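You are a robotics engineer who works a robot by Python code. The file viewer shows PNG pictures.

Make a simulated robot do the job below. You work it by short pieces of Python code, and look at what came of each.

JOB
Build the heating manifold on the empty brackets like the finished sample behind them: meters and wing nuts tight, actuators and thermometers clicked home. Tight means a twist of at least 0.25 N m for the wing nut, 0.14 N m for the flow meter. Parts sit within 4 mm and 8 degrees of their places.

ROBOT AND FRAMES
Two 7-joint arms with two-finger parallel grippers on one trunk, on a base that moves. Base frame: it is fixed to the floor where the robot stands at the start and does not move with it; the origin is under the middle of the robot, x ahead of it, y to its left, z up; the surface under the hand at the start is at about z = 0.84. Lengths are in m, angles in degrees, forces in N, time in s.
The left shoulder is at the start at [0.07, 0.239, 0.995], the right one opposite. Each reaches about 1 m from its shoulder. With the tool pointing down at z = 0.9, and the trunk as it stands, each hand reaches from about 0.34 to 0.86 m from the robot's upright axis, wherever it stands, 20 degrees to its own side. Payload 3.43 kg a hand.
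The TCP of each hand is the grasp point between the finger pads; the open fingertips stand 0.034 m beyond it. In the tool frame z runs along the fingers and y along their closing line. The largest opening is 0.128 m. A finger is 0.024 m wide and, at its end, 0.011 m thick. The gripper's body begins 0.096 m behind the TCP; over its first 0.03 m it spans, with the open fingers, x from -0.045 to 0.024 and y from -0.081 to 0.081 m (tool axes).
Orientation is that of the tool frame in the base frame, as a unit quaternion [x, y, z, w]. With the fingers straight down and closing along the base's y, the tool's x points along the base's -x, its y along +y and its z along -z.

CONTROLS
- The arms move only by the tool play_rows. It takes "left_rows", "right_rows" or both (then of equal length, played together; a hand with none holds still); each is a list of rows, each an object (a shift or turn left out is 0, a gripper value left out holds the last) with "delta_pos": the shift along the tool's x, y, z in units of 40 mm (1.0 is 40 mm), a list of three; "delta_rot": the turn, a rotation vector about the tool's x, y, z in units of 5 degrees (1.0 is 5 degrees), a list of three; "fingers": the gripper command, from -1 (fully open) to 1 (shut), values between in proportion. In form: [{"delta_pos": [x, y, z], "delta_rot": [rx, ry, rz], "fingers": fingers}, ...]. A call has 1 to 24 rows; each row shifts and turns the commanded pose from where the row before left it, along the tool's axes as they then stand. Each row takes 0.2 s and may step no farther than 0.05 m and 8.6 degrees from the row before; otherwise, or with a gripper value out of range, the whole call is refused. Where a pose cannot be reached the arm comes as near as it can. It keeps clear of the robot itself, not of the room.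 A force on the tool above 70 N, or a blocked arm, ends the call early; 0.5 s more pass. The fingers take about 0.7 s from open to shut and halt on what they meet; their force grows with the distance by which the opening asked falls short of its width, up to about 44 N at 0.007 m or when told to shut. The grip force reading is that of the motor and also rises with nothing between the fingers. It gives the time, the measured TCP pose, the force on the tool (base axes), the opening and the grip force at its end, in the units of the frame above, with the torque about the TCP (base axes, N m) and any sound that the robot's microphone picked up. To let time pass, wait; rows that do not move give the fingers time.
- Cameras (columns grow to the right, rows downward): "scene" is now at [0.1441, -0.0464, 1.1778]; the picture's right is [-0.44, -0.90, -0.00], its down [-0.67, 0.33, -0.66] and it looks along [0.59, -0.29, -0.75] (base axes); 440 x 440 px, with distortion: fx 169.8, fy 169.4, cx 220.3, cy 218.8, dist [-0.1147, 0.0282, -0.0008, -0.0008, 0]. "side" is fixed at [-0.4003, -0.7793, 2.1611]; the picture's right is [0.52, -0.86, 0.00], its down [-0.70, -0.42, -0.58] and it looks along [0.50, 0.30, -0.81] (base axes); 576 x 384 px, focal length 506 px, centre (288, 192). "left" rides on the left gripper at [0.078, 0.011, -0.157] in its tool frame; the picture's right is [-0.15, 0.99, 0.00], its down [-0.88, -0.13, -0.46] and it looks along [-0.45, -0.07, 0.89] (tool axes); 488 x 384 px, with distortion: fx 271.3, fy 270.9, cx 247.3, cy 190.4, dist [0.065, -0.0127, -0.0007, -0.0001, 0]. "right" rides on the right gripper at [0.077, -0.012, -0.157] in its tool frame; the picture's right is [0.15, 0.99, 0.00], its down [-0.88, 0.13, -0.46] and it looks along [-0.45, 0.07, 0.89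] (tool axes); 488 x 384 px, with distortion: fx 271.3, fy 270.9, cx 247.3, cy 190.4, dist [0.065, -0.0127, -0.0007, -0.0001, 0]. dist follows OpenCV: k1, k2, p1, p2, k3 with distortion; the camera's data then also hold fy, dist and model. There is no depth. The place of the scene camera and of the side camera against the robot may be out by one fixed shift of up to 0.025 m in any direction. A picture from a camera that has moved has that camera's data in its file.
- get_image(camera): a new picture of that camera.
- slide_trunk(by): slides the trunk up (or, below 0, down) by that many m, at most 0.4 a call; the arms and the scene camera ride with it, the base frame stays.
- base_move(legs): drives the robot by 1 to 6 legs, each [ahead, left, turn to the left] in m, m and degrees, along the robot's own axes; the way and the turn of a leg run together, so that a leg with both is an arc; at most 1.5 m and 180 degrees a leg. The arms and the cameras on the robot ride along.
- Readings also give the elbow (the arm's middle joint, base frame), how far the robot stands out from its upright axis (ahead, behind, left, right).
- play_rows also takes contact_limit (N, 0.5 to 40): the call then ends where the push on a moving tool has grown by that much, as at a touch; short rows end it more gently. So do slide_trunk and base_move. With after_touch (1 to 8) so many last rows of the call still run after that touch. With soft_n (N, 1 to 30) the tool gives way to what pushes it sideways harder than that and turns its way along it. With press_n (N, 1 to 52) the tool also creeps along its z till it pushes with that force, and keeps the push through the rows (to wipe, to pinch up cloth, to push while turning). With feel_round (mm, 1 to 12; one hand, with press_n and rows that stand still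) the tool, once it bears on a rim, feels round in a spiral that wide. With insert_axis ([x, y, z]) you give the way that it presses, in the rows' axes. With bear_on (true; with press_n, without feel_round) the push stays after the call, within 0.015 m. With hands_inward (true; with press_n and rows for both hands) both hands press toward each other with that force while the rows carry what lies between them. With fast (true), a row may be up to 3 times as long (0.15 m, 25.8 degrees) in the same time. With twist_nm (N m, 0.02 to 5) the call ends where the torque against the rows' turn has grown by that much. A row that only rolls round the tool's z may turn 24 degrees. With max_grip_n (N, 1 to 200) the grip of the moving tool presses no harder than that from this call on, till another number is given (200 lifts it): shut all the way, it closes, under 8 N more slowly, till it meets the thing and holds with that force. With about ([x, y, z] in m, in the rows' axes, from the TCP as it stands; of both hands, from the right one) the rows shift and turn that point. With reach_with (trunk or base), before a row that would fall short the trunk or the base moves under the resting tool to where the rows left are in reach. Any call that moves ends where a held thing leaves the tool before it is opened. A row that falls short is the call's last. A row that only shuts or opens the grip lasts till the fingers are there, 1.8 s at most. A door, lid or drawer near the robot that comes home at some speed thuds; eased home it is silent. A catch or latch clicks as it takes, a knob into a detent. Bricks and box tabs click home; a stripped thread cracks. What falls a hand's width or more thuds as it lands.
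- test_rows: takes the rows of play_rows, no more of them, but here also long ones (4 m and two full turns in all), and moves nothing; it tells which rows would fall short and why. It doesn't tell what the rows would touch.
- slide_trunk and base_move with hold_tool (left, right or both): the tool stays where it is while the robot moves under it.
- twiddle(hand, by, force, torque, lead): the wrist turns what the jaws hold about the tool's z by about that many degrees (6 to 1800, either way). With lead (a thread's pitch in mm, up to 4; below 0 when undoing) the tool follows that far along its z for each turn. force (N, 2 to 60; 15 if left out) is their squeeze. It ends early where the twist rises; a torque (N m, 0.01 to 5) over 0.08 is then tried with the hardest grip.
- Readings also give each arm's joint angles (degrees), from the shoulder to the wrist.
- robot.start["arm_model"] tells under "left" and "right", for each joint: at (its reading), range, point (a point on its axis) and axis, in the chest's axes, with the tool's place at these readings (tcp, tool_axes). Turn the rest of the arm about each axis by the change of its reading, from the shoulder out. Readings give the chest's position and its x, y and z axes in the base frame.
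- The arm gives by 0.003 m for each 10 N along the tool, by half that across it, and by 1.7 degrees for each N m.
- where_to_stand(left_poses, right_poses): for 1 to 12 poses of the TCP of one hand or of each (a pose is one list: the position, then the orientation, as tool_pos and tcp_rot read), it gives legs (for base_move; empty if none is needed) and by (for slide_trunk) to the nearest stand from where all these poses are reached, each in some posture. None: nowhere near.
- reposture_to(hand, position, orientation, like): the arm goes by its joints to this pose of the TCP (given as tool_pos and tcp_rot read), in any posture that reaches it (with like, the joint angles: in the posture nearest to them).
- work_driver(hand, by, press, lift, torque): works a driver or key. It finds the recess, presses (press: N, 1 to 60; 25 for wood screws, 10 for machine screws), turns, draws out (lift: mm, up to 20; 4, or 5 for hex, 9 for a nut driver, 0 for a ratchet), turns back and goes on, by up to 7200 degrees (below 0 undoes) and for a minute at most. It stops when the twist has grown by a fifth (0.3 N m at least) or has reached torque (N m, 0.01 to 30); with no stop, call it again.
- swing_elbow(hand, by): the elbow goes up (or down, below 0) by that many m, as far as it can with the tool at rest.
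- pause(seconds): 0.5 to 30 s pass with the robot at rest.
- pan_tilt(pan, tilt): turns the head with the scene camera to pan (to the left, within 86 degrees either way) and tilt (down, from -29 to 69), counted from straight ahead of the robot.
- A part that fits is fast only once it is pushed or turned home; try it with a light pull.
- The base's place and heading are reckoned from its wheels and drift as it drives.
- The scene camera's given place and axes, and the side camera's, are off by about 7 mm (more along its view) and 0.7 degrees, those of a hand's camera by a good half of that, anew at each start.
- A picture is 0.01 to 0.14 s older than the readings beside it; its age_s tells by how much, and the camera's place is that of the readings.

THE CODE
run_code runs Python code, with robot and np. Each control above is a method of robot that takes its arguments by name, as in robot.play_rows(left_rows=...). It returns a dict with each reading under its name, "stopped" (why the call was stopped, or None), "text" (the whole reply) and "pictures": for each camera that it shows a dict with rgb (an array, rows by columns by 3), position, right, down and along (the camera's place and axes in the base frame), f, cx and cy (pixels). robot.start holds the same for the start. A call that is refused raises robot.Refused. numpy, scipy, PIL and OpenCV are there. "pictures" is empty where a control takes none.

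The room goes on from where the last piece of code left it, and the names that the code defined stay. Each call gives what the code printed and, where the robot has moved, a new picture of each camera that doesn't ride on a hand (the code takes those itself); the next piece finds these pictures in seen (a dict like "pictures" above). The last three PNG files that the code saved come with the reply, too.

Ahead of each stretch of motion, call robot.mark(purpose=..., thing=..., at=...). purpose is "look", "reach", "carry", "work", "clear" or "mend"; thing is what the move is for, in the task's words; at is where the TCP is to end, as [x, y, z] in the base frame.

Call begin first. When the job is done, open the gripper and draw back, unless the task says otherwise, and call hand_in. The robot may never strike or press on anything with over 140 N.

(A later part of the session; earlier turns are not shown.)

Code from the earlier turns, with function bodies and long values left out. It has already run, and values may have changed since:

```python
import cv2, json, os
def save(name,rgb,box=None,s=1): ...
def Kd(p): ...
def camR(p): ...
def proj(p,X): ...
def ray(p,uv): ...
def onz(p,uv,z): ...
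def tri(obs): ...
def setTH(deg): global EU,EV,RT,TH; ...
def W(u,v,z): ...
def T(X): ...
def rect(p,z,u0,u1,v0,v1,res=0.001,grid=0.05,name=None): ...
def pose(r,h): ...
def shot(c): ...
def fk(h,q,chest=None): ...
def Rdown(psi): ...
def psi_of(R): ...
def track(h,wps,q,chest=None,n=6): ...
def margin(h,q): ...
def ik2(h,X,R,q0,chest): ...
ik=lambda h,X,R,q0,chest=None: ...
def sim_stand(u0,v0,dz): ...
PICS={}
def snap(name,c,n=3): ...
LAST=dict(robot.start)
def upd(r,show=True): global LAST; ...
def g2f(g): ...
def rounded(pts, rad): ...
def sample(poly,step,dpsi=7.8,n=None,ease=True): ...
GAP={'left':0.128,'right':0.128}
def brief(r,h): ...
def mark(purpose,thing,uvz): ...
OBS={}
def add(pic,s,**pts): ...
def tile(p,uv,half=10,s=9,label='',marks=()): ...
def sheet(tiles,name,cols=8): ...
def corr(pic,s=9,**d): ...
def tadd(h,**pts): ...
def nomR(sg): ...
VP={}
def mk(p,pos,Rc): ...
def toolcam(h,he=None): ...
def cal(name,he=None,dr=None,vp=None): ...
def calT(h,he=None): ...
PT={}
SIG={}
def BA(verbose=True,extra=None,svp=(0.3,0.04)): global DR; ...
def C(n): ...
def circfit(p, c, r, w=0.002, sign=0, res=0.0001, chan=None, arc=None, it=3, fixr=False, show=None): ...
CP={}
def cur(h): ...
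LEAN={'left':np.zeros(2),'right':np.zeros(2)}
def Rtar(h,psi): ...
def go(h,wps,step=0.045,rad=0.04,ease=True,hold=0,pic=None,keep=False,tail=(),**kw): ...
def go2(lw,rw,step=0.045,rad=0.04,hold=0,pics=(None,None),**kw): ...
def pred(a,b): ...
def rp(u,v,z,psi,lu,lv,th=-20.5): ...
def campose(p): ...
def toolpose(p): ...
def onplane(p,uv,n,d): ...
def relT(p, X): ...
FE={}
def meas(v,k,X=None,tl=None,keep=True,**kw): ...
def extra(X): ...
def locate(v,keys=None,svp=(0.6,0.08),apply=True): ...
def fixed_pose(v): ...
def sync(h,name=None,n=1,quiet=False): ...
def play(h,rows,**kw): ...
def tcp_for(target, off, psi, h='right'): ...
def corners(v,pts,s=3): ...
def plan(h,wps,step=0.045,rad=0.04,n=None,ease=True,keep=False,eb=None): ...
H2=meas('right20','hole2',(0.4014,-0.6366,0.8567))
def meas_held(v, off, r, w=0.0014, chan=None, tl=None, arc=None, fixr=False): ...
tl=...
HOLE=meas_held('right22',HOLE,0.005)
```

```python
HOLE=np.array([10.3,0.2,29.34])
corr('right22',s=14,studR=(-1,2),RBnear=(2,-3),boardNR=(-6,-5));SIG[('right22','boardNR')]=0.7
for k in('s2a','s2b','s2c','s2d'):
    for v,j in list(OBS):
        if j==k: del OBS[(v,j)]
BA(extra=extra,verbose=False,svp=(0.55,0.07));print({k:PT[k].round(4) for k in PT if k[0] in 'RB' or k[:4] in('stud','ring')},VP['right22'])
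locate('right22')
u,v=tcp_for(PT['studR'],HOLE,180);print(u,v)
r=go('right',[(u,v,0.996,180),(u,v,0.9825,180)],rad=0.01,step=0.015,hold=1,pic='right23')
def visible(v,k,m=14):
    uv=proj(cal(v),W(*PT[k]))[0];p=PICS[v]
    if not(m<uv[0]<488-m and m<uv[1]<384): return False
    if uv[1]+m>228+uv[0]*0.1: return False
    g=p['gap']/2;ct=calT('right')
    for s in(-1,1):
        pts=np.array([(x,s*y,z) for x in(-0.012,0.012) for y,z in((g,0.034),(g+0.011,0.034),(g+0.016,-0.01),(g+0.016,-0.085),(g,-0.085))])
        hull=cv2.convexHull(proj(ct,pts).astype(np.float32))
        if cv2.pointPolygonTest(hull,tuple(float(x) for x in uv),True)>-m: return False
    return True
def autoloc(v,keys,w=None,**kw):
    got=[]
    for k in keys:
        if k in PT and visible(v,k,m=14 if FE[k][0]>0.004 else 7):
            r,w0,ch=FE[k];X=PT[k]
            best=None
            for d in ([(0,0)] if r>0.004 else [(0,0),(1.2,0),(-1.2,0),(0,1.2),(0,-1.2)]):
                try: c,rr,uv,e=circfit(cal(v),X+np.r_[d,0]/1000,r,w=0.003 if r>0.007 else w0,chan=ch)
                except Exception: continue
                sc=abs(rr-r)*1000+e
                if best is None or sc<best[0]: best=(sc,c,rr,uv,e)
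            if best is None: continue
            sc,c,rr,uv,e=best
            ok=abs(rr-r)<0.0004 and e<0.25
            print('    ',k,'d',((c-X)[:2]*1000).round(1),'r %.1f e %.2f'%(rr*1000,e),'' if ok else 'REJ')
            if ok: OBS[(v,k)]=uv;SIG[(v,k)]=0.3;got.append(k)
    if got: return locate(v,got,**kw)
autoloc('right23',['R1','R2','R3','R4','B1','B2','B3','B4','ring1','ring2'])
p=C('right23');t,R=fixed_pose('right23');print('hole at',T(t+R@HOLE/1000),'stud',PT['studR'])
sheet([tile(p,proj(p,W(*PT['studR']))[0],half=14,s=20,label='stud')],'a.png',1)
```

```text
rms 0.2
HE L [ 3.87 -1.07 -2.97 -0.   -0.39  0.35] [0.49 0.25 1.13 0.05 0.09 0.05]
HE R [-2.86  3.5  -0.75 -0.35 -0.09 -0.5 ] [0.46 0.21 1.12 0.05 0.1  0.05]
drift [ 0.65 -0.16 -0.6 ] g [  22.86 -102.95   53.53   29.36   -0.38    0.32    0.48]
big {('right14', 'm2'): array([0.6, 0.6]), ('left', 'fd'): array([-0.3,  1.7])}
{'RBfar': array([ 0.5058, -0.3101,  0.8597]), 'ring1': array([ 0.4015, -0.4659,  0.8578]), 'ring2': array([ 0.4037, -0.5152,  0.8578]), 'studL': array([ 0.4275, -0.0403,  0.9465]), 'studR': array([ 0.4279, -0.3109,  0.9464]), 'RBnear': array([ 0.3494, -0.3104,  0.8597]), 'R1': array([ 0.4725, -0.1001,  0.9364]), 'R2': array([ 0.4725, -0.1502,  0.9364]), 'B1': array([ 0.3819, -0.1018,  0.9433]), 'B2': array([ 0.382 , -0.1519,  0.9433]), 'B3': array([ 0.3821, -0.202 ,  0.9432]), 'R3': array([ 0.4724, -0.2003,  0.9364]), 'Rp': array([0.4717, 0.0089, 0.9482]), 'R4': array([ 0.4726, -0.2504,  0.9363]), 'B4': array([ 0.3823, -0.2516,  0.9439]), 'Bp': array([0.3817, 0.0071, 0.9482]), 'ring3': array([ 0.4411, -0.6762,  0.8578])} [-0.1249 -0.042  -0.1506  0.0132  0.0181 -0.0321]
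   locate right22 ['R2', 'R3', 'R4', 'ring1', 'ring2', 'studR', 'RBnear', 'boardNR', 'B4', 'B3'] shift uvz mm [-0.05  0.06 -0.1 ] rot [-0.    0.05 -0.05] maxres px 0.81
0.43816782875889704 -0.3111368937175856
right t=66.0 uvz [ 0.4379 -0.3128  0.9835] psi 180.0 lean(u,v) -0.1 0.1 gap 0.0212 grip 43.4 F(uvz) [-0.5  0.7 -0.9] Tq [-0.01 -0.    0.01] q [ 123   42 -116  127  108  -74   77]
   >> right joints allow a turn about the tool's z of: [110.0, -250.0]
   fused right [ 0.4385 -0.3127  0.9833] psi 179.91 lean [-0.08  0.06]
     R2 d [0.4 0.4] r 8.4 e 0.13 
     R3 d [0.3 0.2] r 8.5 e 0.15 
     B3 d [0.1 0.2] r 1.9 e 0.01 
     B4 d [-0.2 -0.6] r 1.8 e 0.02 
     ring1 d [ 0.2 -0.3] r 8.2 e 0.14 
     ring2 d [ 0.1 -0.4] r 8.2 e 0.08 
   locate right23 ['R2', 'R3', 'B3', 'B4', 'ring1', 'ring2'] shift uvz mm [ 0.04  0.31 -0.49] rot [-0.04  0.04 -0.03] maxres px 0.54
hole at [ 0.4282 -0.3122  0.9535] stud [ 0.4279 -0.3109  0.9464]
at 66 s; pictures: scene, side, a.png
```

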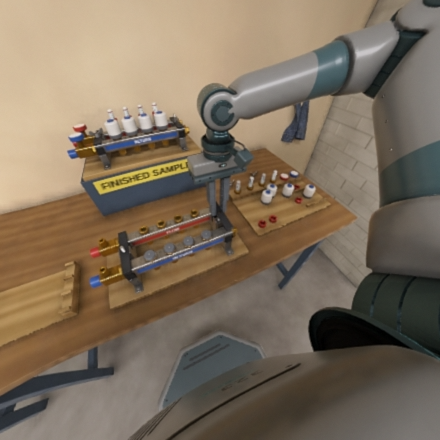

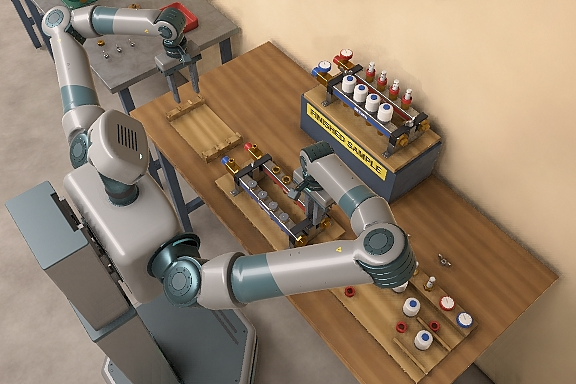

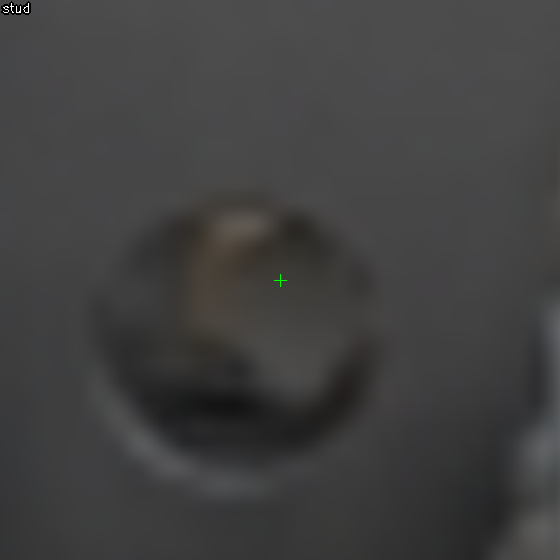

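```python
r=go('right',[(u,v,0.981,180),(u,v,0.958,180)],rad=0.001,step=0.003,contact_limit=4,pic='right24')
z=cur('right')[2]
if z<0.969:
    mark('clear','clamp strip',(0.438,-0.32,1.01))
    r=play('right',[{'delta_pos':[0,0,-0.0005/0.04],'fingers':g2f(0.034)}]);GAP['right']=0.034
    sync('right','right25',4)
    save('a.png',PICS['right25']['rgb'],box=(130,20,380,250),s=4)
else: save('a.png',PICS['right24']['rgb'],box=(130,20,380,250),s=4)
tl=[]
for vv,k,z in(('right0','wing1',0.848),('left1','wing1',0.848),('right1','wing1',0.848),('left1','wing2',0.848),('right1','wing2',0.848),('right6','wing2',0.848)):
    tl.append(tile(PICS[vv],OBS[(vv,k)],half=22,s=8,label=vv+k))
sheet(tl,'b.png',3)
```

```text
right t=67.1 uvz [ 0.4363 -0.3127  0.9833] psi 180.0 lean(u,v) -0.1 0.1 gap 0.0212 grip 44.0 F(uvz) [-0.3 -0.1 -1.6] Tq [-0.04 -0.01 -0.02] q [ 123   42 -115  128  108  -74   77]
   >> right joints allow a turn about the tool's z of: [110.0, -250.0]
   >> stopped in row 3 (right hand): the force on the tool changed by as much as was asked; the commanded pose now lies on the row's line, as far along as the tool got
   STOPPED stopped in row 3 (right hand): the force on the tool changed by as much as was asked; the commanded pose now lies on the row's line, as far along as the tool got
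   fused right [ 0.4369 -0.3124  0.9827] psi 180.02 lean [-0.07  0.09]
at 67 s; pictures: scene, side, a.png, b.png
```

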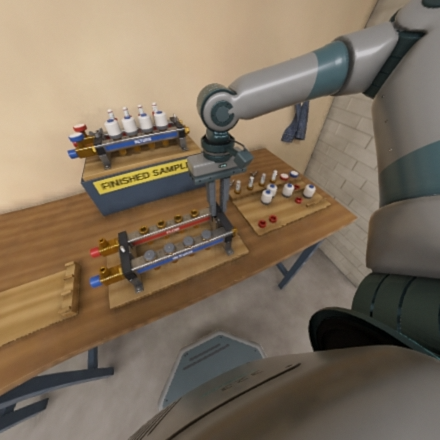

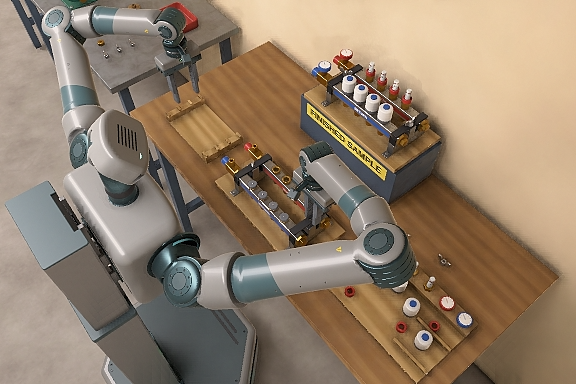

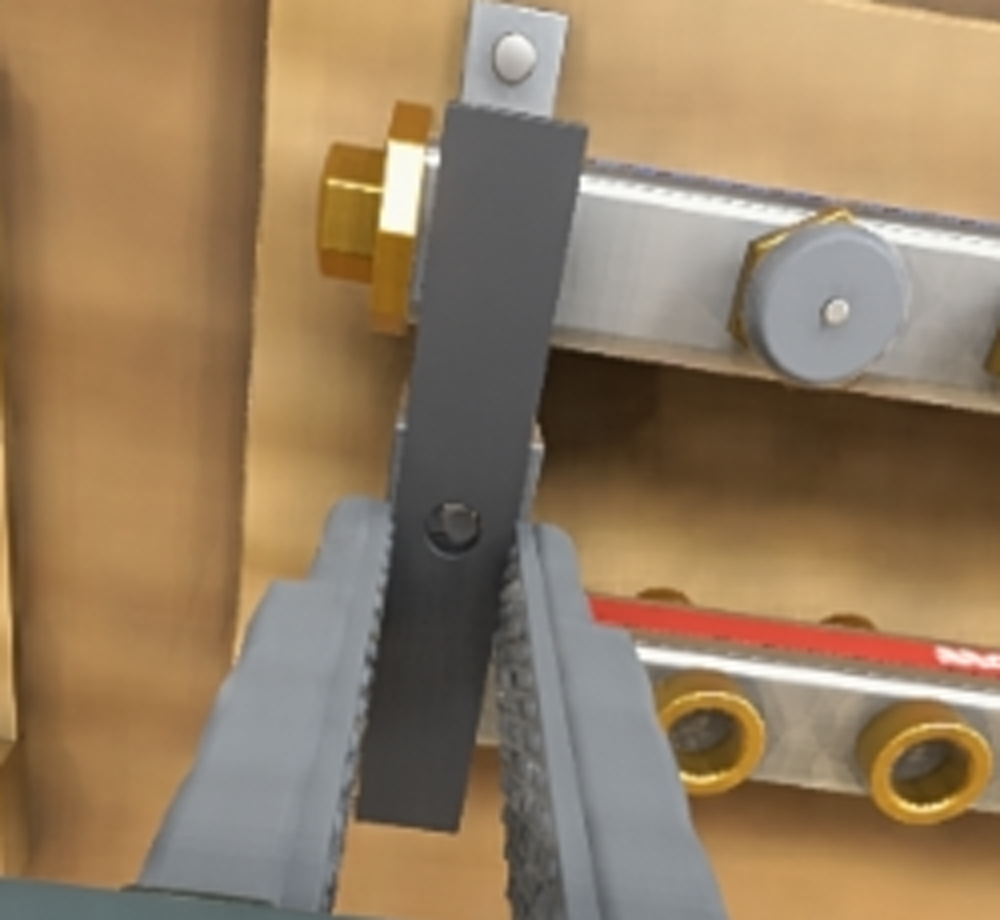

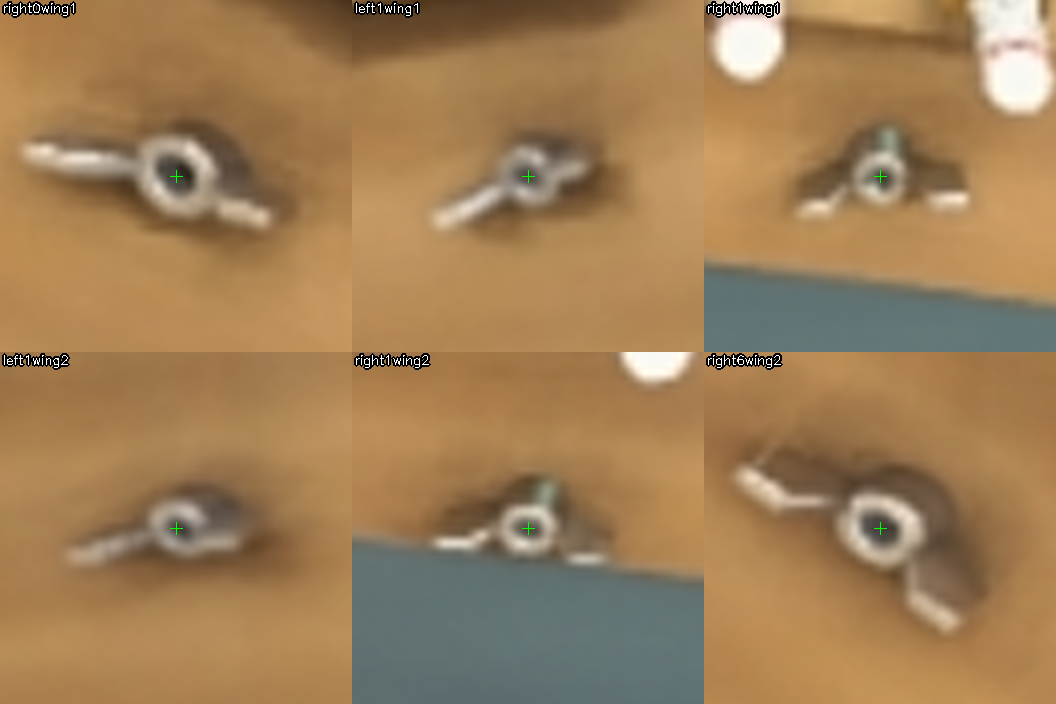

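```python
autoloc('right24',['R1','R2','R3','R4','B1','B2','B3','ring1','ring2'])
t,R=fixed_pose('right24');print('hole at',T(t+R@HOLE/1000),'stud',PT['studR'])
mark('carry','clamp strip',(u,v,0.965))
r=go('right',[(u,v+0.0002,0.9845,180)],hold=2,pic='right25')
autoloc('right25',['R1','R2','R3','R4','B1','B2','B3','ring1','ring2'])
p=C('right25');t,R=fixed_pose('right25');hh=T(t+R@HOLE/1000);print('hole at',hh,'stud',PT['studR'])
sheet([tile(p,proj(p,W(*PT['studR']))[0],half=14,s=20,label='stud')],'a.png',1)
```

```text
R1 d [-0.8  0.3] r 8.3 e 0.07 
     R2 d [-0.7 -0. ] r 8.4 e 0.11 
     R3 d [-0.8  0.1] r 8.6 e 0.08 
     B2 d [-1.  -0.3] r 1.9 e 0.10 
     B3 d [-0.8 -0.4] r 1.9 e 0.07 
     ring1 d [-0.1 -0.3] r 8.2 e 0.11 
     ring2 d [-0.2 -0.4] r 8.1 e 0.09 
   locate right24 ['R1', 'R2', 'R3', 'B2', 'B3', 'ring1', 'ring2'] shift uvz mm [ 0.63  0.21 -0.16] rot [ 0.    0.03 -0.11] maxres px 0.22
hole at [ 0.4272 -0.3119  0.9532] stud [ 0.4279 -0.3109  0.9464]
right t=67.7 uvz [ 0.4374 -0.3098  0.9845] psi 180.0 lean(u,v) -0.1 -0.0 gap 0.0212 grip 43.5 F(uvz) [-0.1  0.3 -1.6] Tq [-0.    0.01  0.05] q [ 123   42 -115  127  108  -74   78]
   >> left_mean force: [-0.12, 0.04, -0.11]
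   >> right_mean force: [-0.18, 0.0, -1.22]
   >> right joints allow a turn about the tool's z of: [110.0, -250.0]
   fused right [ 0.4378 -0.3099  0.9839] psi 179.92 lean [-0.06  0.01]
     R1 d [ 0.1 -0.6] r 8.3 e 0.10 
     R2 d [ 0.1 -0.6] r 8.3 e 0.09 
     R3 d [ 0.2 -0.4] r 8.4 e 0.13 
     B2 d [ 0.2 -0.8] r 1.9 e 0.09 
     B3 d [ 0.3 -0.6] r 1.8 e 0.01 
     ring1 d [0.7 0.3] r 8.2 e 0.08 
     ring2 d [0.6 0.3] r 8.1 e 0.10 
   locate right25 ['R1', 'R2', 'R3', 'B2', 'B3', 'ring1', 'ring2'] shift uvz mm [-0.48  0.15  0.62] rot [-0.    0.04 -0.05] maxres px 0.21
hole at [ 0.4269 -0.3095  0.9552] stud [ 0.4279 -0.3109  0.9464]
at 68 s; pictures: scene, side, a.png
```

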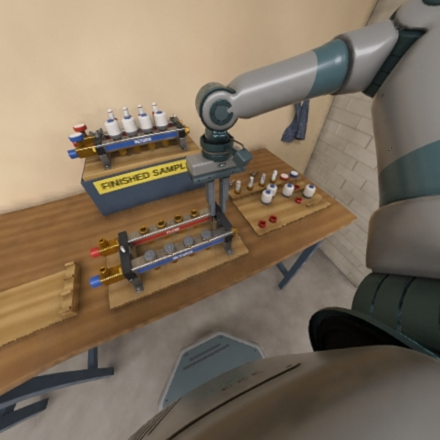

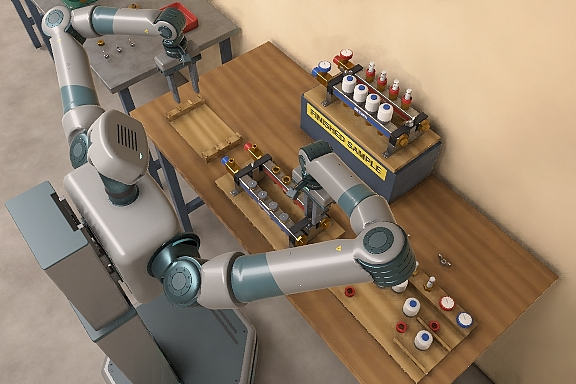

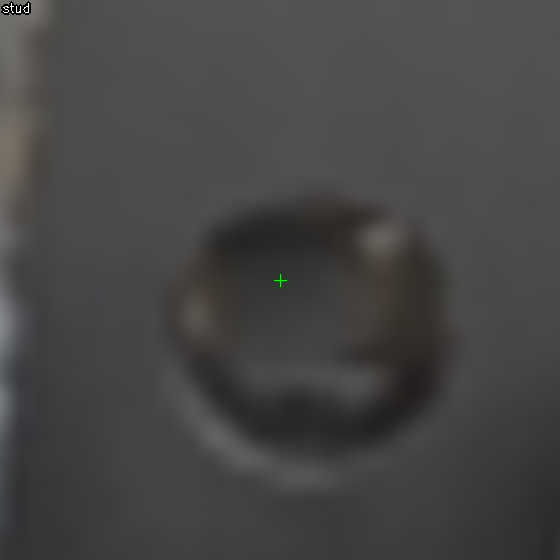

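```python
def rel_rows(h,moves,keepR=True):
    # moves: list of (du,dv,dz) in m along bench axes; orientation is kept
    sync(h,quiet=True);R=CP[h][1]
    return [{'delta_pos':[float(x) for x in R.T@W(*m)/0.04]} for m in moves]
rows=rel_rows('right',[(0.0011,-0.0012,0),(0,0,-0.001)]+[(0,0,-0.003)]*8)
r=play('right',rows,contact_limit=4);sync('right','right26',4)
z=cur('right')[2]
if z<0.970:
    mark('clear','clamp strip',(0.438,-0.32,1.01))
    r=play('right',[{'delta_pos':[0,0,-0.0005/0.04],'fingers':g2f(0.034)}]);GAP['right']=0.034
    sync('right','right27',4)
    save('a.png',PICS['right27']['rgb'],box=(130,20,380,250),s=4)
else: save('a.png',PICS['right26']['rgb'],box=(130,20,380,250),s=4)
```

```text
right t=70.4 uvz [ 0.4381 -0.3115  0.9653] psi 180.0 lean(u,v) -0.1 -0.0 gap 0.0212 grip 44.2 F(uvz) [ 1.1  0.1 -0.3] Tq [-0.04 -0.08  0.  ] q [ 121   42 -116  128  106  -73   78]
   >> right joints allow a turn about the tool's z of: [100.0, -250.0]
   >> stopped in row 10 (right hand): the force on the tool changed by as much as was asked; the commanded pose now lies on the row's line, as far along as the tool got
   STOPPED stopped in row 10 (right hand): the force on the tool changed by as much as was asked; the commanded pose now lies on the row's line, as far along as the tool got
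   fused right [ 0.4385 -0.3111  0.9651] psi 179.98 lean [-0.06 -0.01]
right t=70.9 uvz [ 0.4386 -0.3116  0.9656] psi 180.0 lean(u,v) -0.1 -0.0 gap 0.0338 grip 0.0 F(uvz) [ 0.4 -0.6  0. ] Tq [-0.03 -0.   -0.01] q [ 121   42 -116  128  106  -73   78]
   >> right joints allow a turn about the tool's z of: [100.0, -250.0]
   fused right [ 0.439  -0.3113  0.9654] psi 179.98 lean [-0.08 -0.02]
at 71 s; pictures: scene, side, a.png
```

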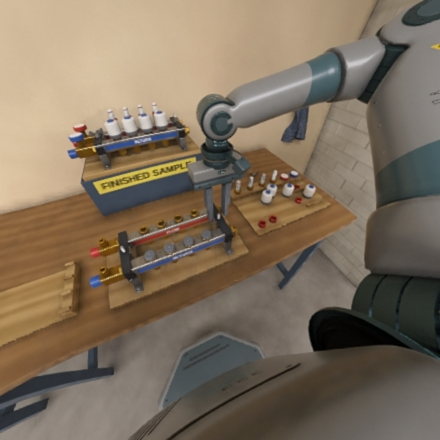

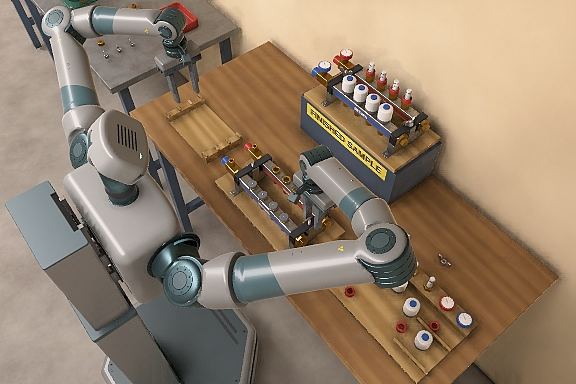

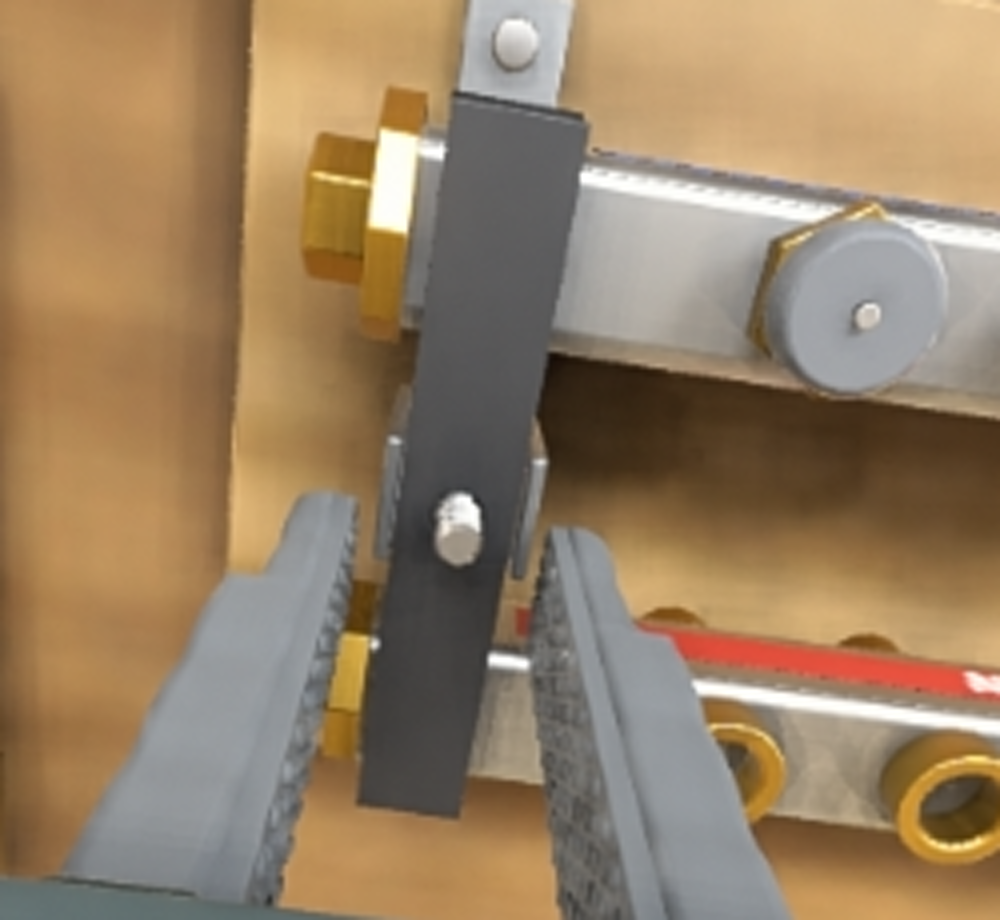

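```python
mark('reach','wing nut',(0.6578,-0.4788,0.872))
wps=[(None,None,1.012,180,0.034),(0.55,-0.47,1.012,250,0.034),(0.6578,-0.4788,0.985,281,0.034),(0.6578,-0.4788,0.902,281,0.034)]
rows,_=plan('right',wps,rad=0.035);print(len(rows),robot.test_rows(right_rows=rows[:24])['text'])
r=go('right',wps,rad=0.035,pic='right28')
save('a.png',PICS['right28']['rgb'],s=3)
p=cal('right28');sheet([tile(p,proj(p,W(*PT['wing1']))[0],half=45,s=9)],'b.png',1)
```

```text
17 every row is in reach
right t=74.9 uvz [ 0.6577 -0.4776  0.9022] psi 280.8 lean(u,v) -0.1 -0.1 gap 0.0338 grip 0.1 F(uvz) [ 0.3  0.4 -0.5] Tq [0.02 0.02 0.03] q [ 102   45 -109   82  100  -81  -66]
   >> right joints allow a turn about the tool's z of: [240.0, -100.0]
   fused right [ 0.6581 -0.478   0.9026] psi 280.83 lean [-0.13 -0.09]
at 75 s; pictures: scene, side, a.png, b.png
```

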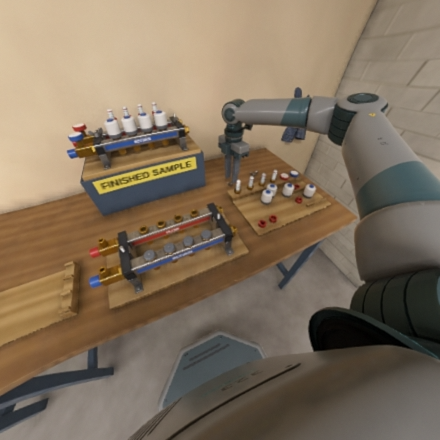

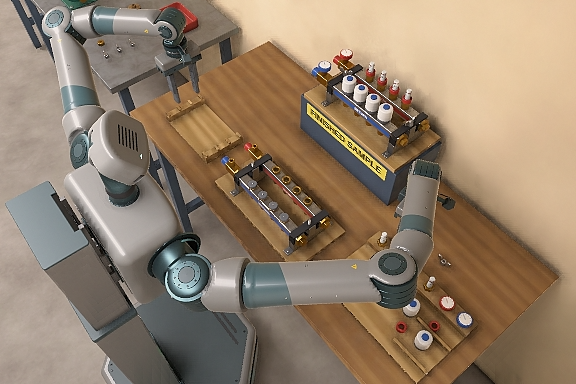

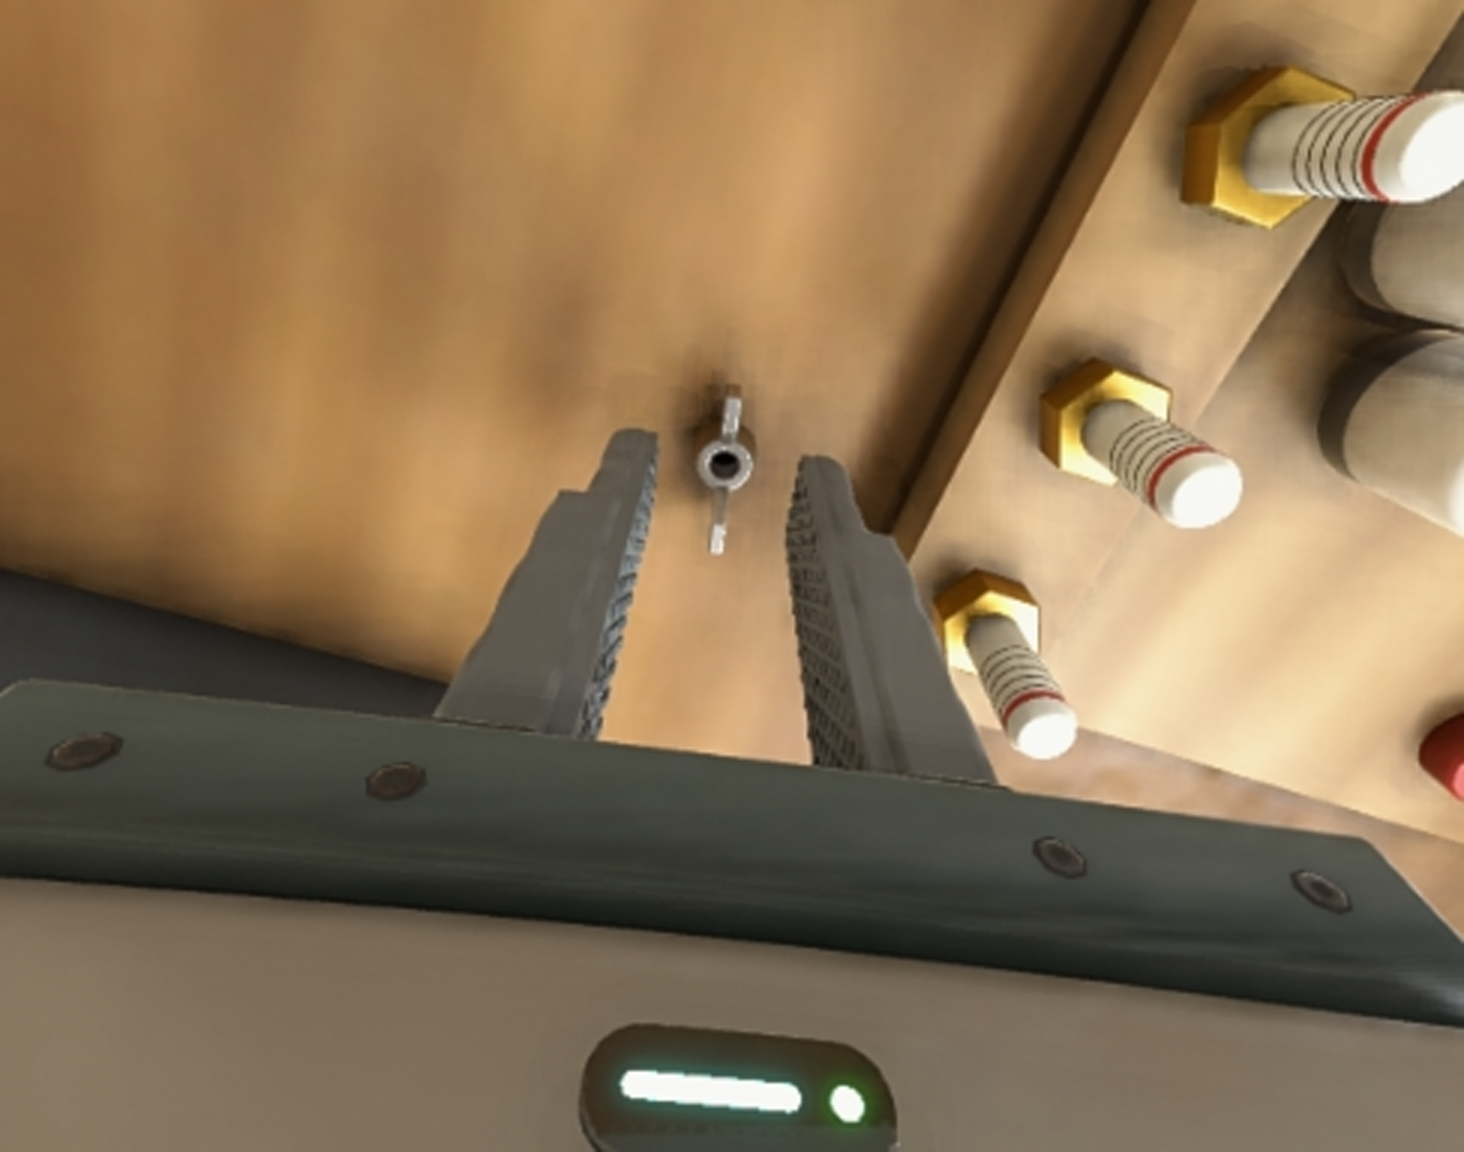

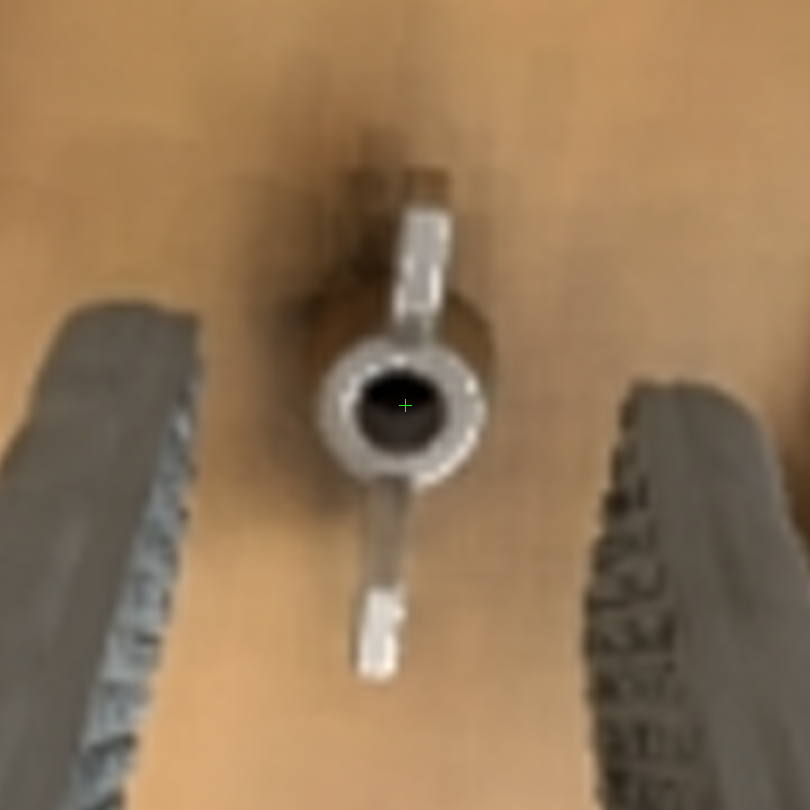

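```python
FE['wing1']=FE['wing2']=(0.004,0.0015,(1,0,0));tl=[]
N1=meas('right28','wing1',tl=tl)
add('right28',3,m1=(1045,732),m2=(1200,491));SIG[('right28','m1')]=SIG[('right28','m2')]=0.8
X,e=tri([(C(v),OBS[(v,j)]) for v,j in OBS if j=='wing1']);print(T(X),e)
p=cal('right28');u0=proj(p,W(*PT['wing1']))[0]
for q in((427,210),(376,678),(419,315),(384,590)): print(T(onz(p,u0+(np.array(q)-404.5)/9,0.859)))
r=go('right',[(N1[0],N1[1],0.890,281,0.028),(N1[0],N1[1],0.8745,281,0.026)],rad=0.003,step=0.005,contact_limit=3,pic='right29')
o=meas_held('right29',relT(PICS['right29'],N1),0.004,chan=(1,0,0),tl=tl)
sheet(tl,'a.png',2)
```

```text
right28 wing1 [ 0.6579 -0.4775  0.849 ] r 4.1 e 0.08 d [0.1 0.8]
[ 0.6578 -0.4781  0.8491] [array([ 0.1, -0.2]), array([0.1, 0.1]), array([0.3, 0.2]), array([ 0.4, -0.7])]
[ 0.6627 -0.4983  0.859 ]
[ 0.6527 -0.456   0.859 ]
[ 0.6603 -0.4896  0.859 ]
[ 0.6549 -0.4645  0.859 ]
right t=76.8 uvz [ 0.6577 -0.4777  0.8733] psi 281.3 lean(u,v) 0.3 -0.0 gap 0.0264 grip 0.1 F(uvz) [ 0.  -0.3 -1. ] Tq [-0.01 -0.01  0.  ] q [ 100   45 -110   82   99  -78  -67]
   >> right joints allow a turn about the tool's z of: [240.0, -100.0]
   fused right [ 0.6581 -0.4778  0.8738] psi 281.30 lean [ 0.22 -0.01]
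   held [ 0.1   0.77 24.76] r 4.14 e 0.10
at 77 s; pictures: scene, side, a.png
```

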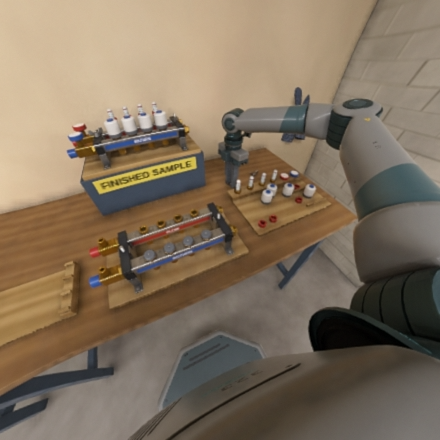

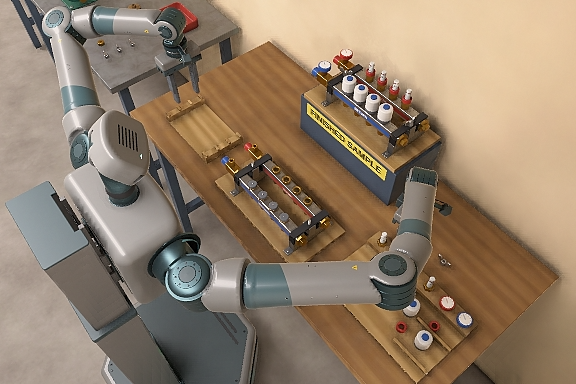

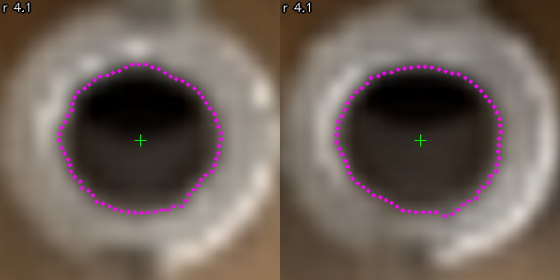

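```python
r=play('right',[{'delta_pos':[0,0.0006/0.04,0],'fingers':1.0}],max_grip_n=22);GAP['right']=0.0
sync('right','right30',4);tl=[]
NUT=meas_held('right30',(0.1,0,24.8),0.004,chan=(1,0,0),tl=tl)
assert 0.012<LAST['right_finger_gap']<0.02
SL=PT['studL']
mark('carry','wing nut',(SL[0],SL[1],0.984))
r=go('right',[(None,None,1.0,281.3),(0.53,-0.42,1.025,283),(SL[0],SL[1],1.025,290),(SL[0],SL[1],0.991,290)],rad=0.035,hold=1,pic='right31')
NUT=meas_held('right31',NUT,0.004,chan=(1,0,0),tl=tl)
autoloc('right31',['R1','R2','B1','B2','Rp','Bp'])
t,R=fixed_pose('right31');print('nut at',T(t+R@NUT/1000),'stud',SL)
sheet(tl,'a.png',2);save('b.png',PICS['right31']['rgb'],s=3)
```

```text
right t=77.6 uvz [ 0.6573 -0.4779  0.8733] psi 281.3 lean(u,v) 0.1 -0.1 gap 0.0179 grip 20.9 F(uvz) [0.6 0.1 0.3] Tq [ 0.04 -0.05  0.01] q [ 100   45 -110   82   99  -78  -67]
   >> right joints allow a turn about the tool's z of: [240.0, -100.0]
   fused right [ 0.6573 -0.4779  0.8737] psi 281.31 lean [ 0.08 -0.07]
   held [-0.09  0.14 24.8 ] r 4.16 e 0.08
right t=81.7 uvz [ 0.4276 -0.0395  0.9927] psi 289.9 lean(u,v) 0.0 0.0 gap 0.0179 grip 20.7 F(uvz) [0.4 0.1 0.4] Tq [ 0.01 -0.02 -0.01] q [ 114    6 -100  108  111  -76  -12]
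   >> right joints allow a turn about the tool's z of: [220.0, -160.0]
   fused right [ 0.4281 -0.0394  0.9933] psi 289.89 lean [0.08 0.04]
   held [ 0.02  0.22 24.8 ] r 4.33 e 0.12
     R1 d [-0.1  0.5] r 8.5 e 0.12 
     B1 d [-0.3  0.3] r 1.7 e 0.02 
     B2 d [-0.4  0.3] r 1.7 e 0.02 
     Rp d [-0.2  0.2] r 5.0 e 0.12 
   locate right31 ['R1', 'B1', 'B2', 'Rp'] shift uvz mm [ 0.23 -0.32 -0.1 ] rot [ 0.01 -0.01  0.  ] maxres px 0.27
nut at [ 0.4282 -0.0398  0.9684] stud [ 0.4275 -0.0403  0.9465]
at 82 s; pictures: scene, side, a.png, b.png
```

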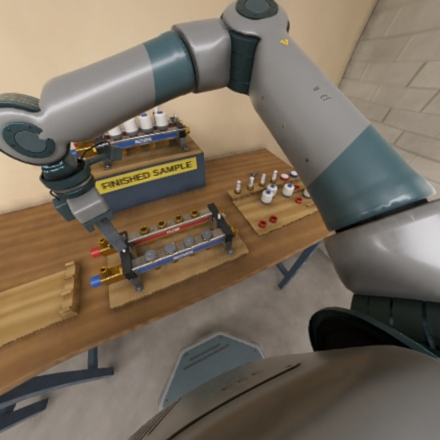

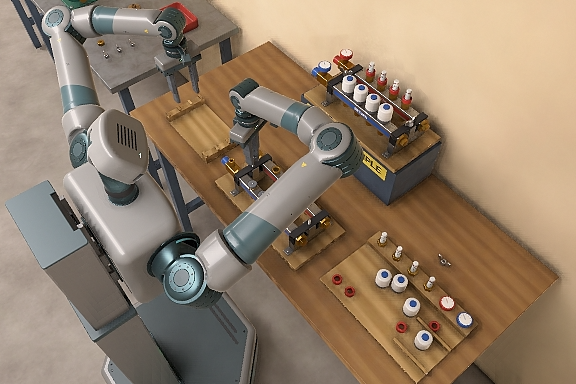

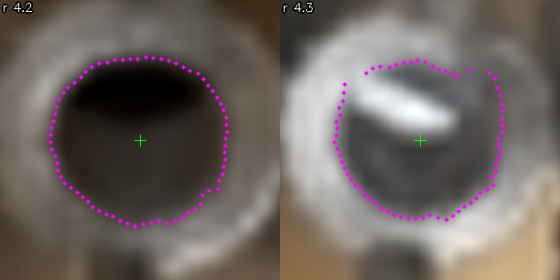

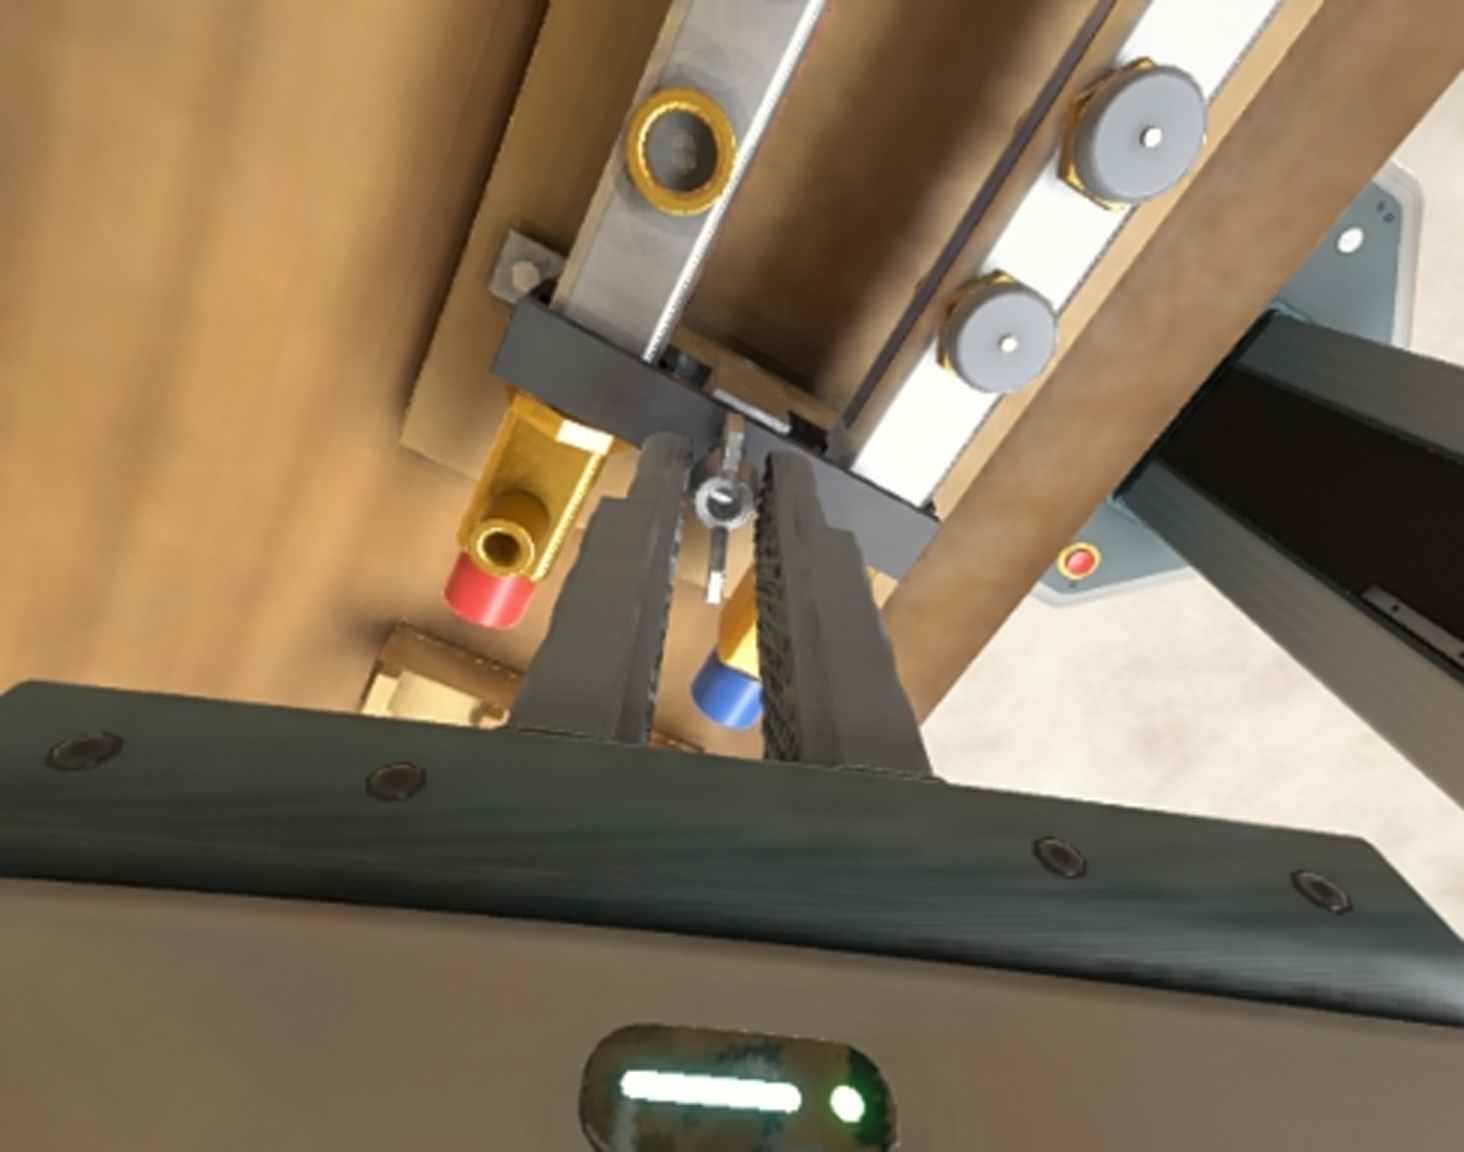

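```python
NUT=np.array([-0.05,0.15,24.8])
d=SL-T(t+R@NUT/1000)
rows=rel_rows('right',[(d[0],d[1],-0.002),(0,0,-0.002)]+[(0,0,-0.002)]*11)
r=play('right',rows,contact_limit=3);sync('right','right32',4)
autoloc('right32',['R1','R2','B1','B2','Rp','Bp'],apply=False)
t,R=fixed_pose('right32');print('nut at',T(t+R@NUT/1000),'stud',SL)
save('b.png',PICS['right32']['rgb'],box=(170,90,320,220),s=7)
```

```text
right t=83.8 uvz [ 0.4281 -0.04    0.9824] psi 289.9 lean(u,v) 0.0 0.0 gap 0.0179 grip 20.5 F(uvz) [-2.6 -1.6  0.1] Tq [0.01 0.01 0.  ] q [ 114    6 -101  109  110  -75  -12]
   >> right joints allow a turn about the tool's z of: [220.0, -160.0]
   >> stopped in row 8 (right hand): the force on the tool changed by as much as was asked; the commanded pose now lies on the row's line, as far along as the tool got
   STOPPED stopped in row 8 (right hand): the force on the tool changed by as much as was asked; the commanded pose now lies on the row's line, as far along as the tool got
   fused right [ 0.4281 -0.0397  0.982 ] psi 289.86 lean [0.04 0.05]
     R1 d [-0.  -0.1] r 8.5 e 0.09 
     B1 d [-0.2  0.2] r 1.7 e 0.09 
     B2 d [-0.2  0. ] r 1.8 e 0.01 
     Rp d [ 0.  -0.2] r 5.2 e 0.10 
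   locate right32 ['R1', 'B1', 'B2', 'Rp'] shift uvz mm [ 0.05 -0.03  0.01] rot [ 0.01 -0.01  0.04] maxres px 0.21
nut at [ 0.428  -0.0397  0.9572] stud [ 0.4275 -0.0403  0.9465]
at 84 s; pictures: scene, side, b.png
```

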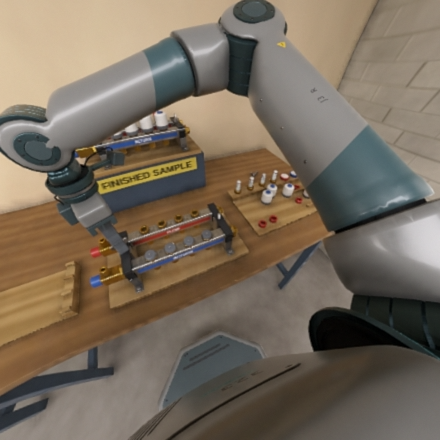

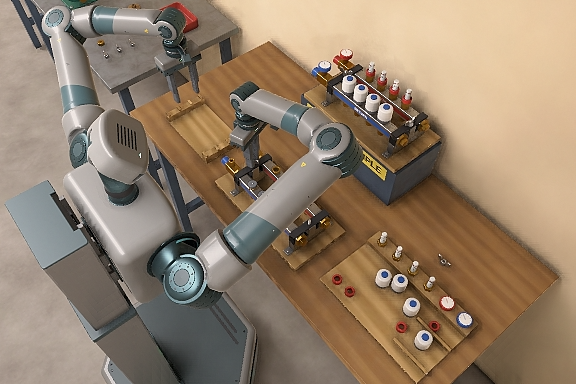

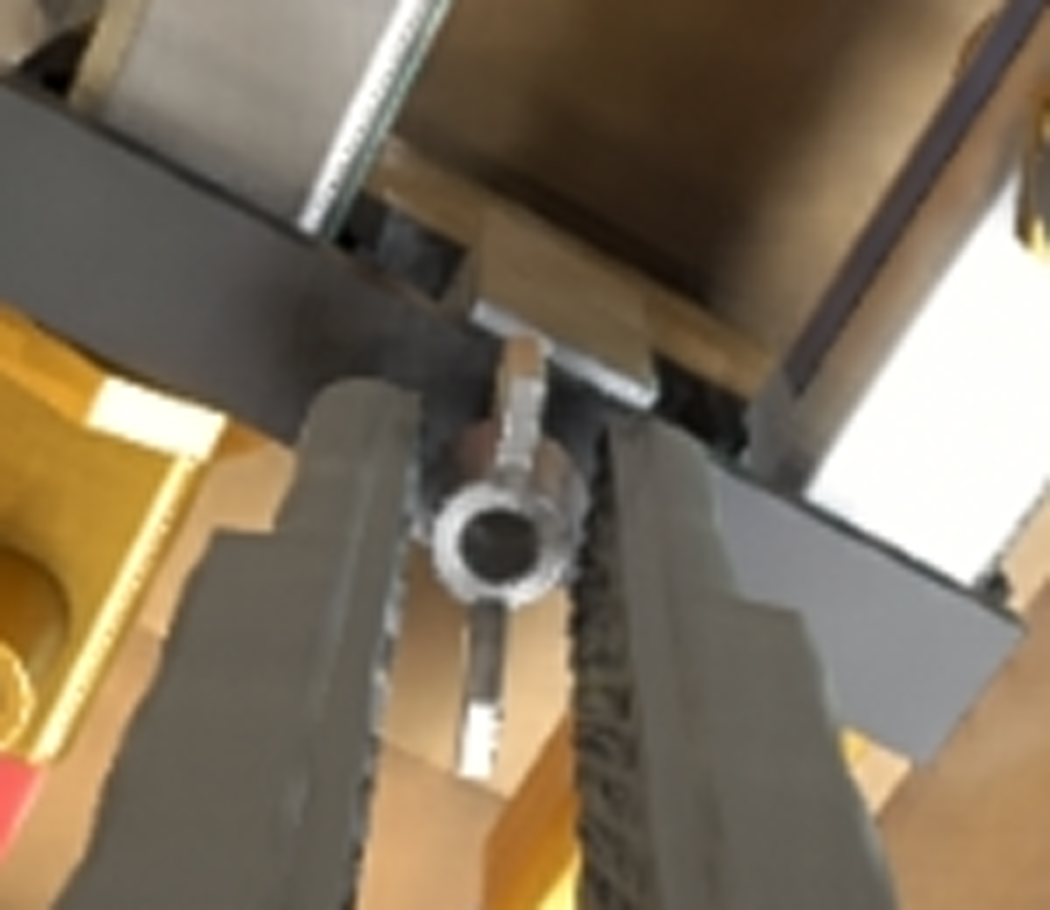

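```python
mark('work','wing nut',(SL[0],SL[1],0.968))
rows=rel_rows('right',[(-0.0005,-0.0003,-0.001)]+[(0,0,-0.0015)]*10)
r=play('right',rows,contact_limit=5);sync('right','right33',4)
NUT2=meas_held('right33',NUT,0.004,chan=(1,0,0))
```

```text
right t=86.2 uvz [ 0.4258 -0.0404  0.9736] psi 289.9 lean(u,v) 0.1 -0.0 gap 0.0179 grip 21.0 F(uvz) [ 0.2 -2.4  0.3] Tq [-0.02 -0.06  0.  ] q [ 113    6 -102  109  109  -74  -11]
   >> right joints allow a turn about the tool's z of: [220.0, -160.0]
   >> stopped in row 10 (right hand): the force on the tool changed by as much as was asked; the commanded pose now lies on the row's line, as far along as the tool got
   STOPPED stopped in row 10 (right hand): the force on the tool changed by as much as was asked; the commanded pose now lies on the row's line, as far along as the tool got
   fused right [ 0.4261 -0.0401  0.9728] psi 289.87 lean [0.14 0.  ]
   held [ 0.21 -0.01 24.8 ] r 4.32 e 0.07
at 86 s; pictures: scene, side
```

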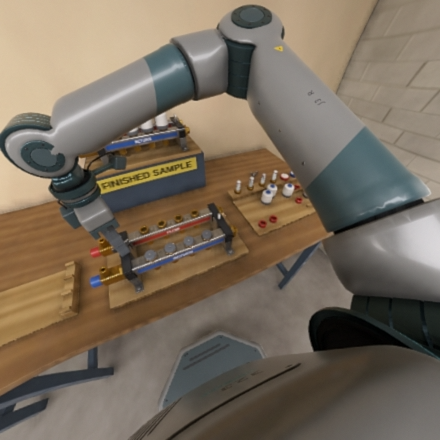

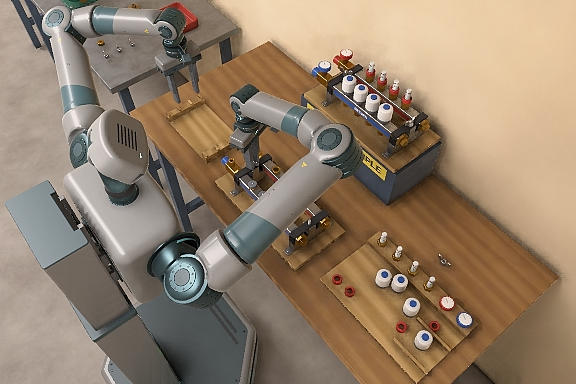

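```python
def roll(deg,stepdeg=22.5,**extra):
    n=int(np.ceil(abs(deg)/stepdeg-1e-9));return [dict({'delta_rot':[0,0,deg/n/5]},**extra) for i in range(n)]
r=play('right',rel_rows('right',[(0,-0.0003,0)])+roll(180,18),press_n=3,twist_nm=0.15);sync('right','right34',4)
NUT2=meas_held('right34',NUT,0.004,chan=(1,0,0))
save('a.png',PICS['right33']['rgb'],box=(170,90,320,220),s=6);save('b.png',PICS['right34']['rgb'],box=(170,90,320,220),s=6)
```

```text
right t=89.2 uvz [ 0.4268 -0.0406  0.9713] psi 109.8 lean(u,v) 0.1 -0.0 gap 0.0179 grip 20.7 F(uvz) [ 2.4 -0.7  3.2] Tq [0.02 0.02 0.05] q [ 131   -2 -122  109  127  -53  156]
   >> right joints allow a turn about the tool's z of: [40.0, -340.0]
   fused right [ 0.4267 -0.0405  0.9713] psi 109.82 lean [ 0.09 -0.01]
   held [ 0.46 -0.34 24.8 ] r 4.29 e 0.10
at 89 s; pictures: scene, side, a.png, b.png
```

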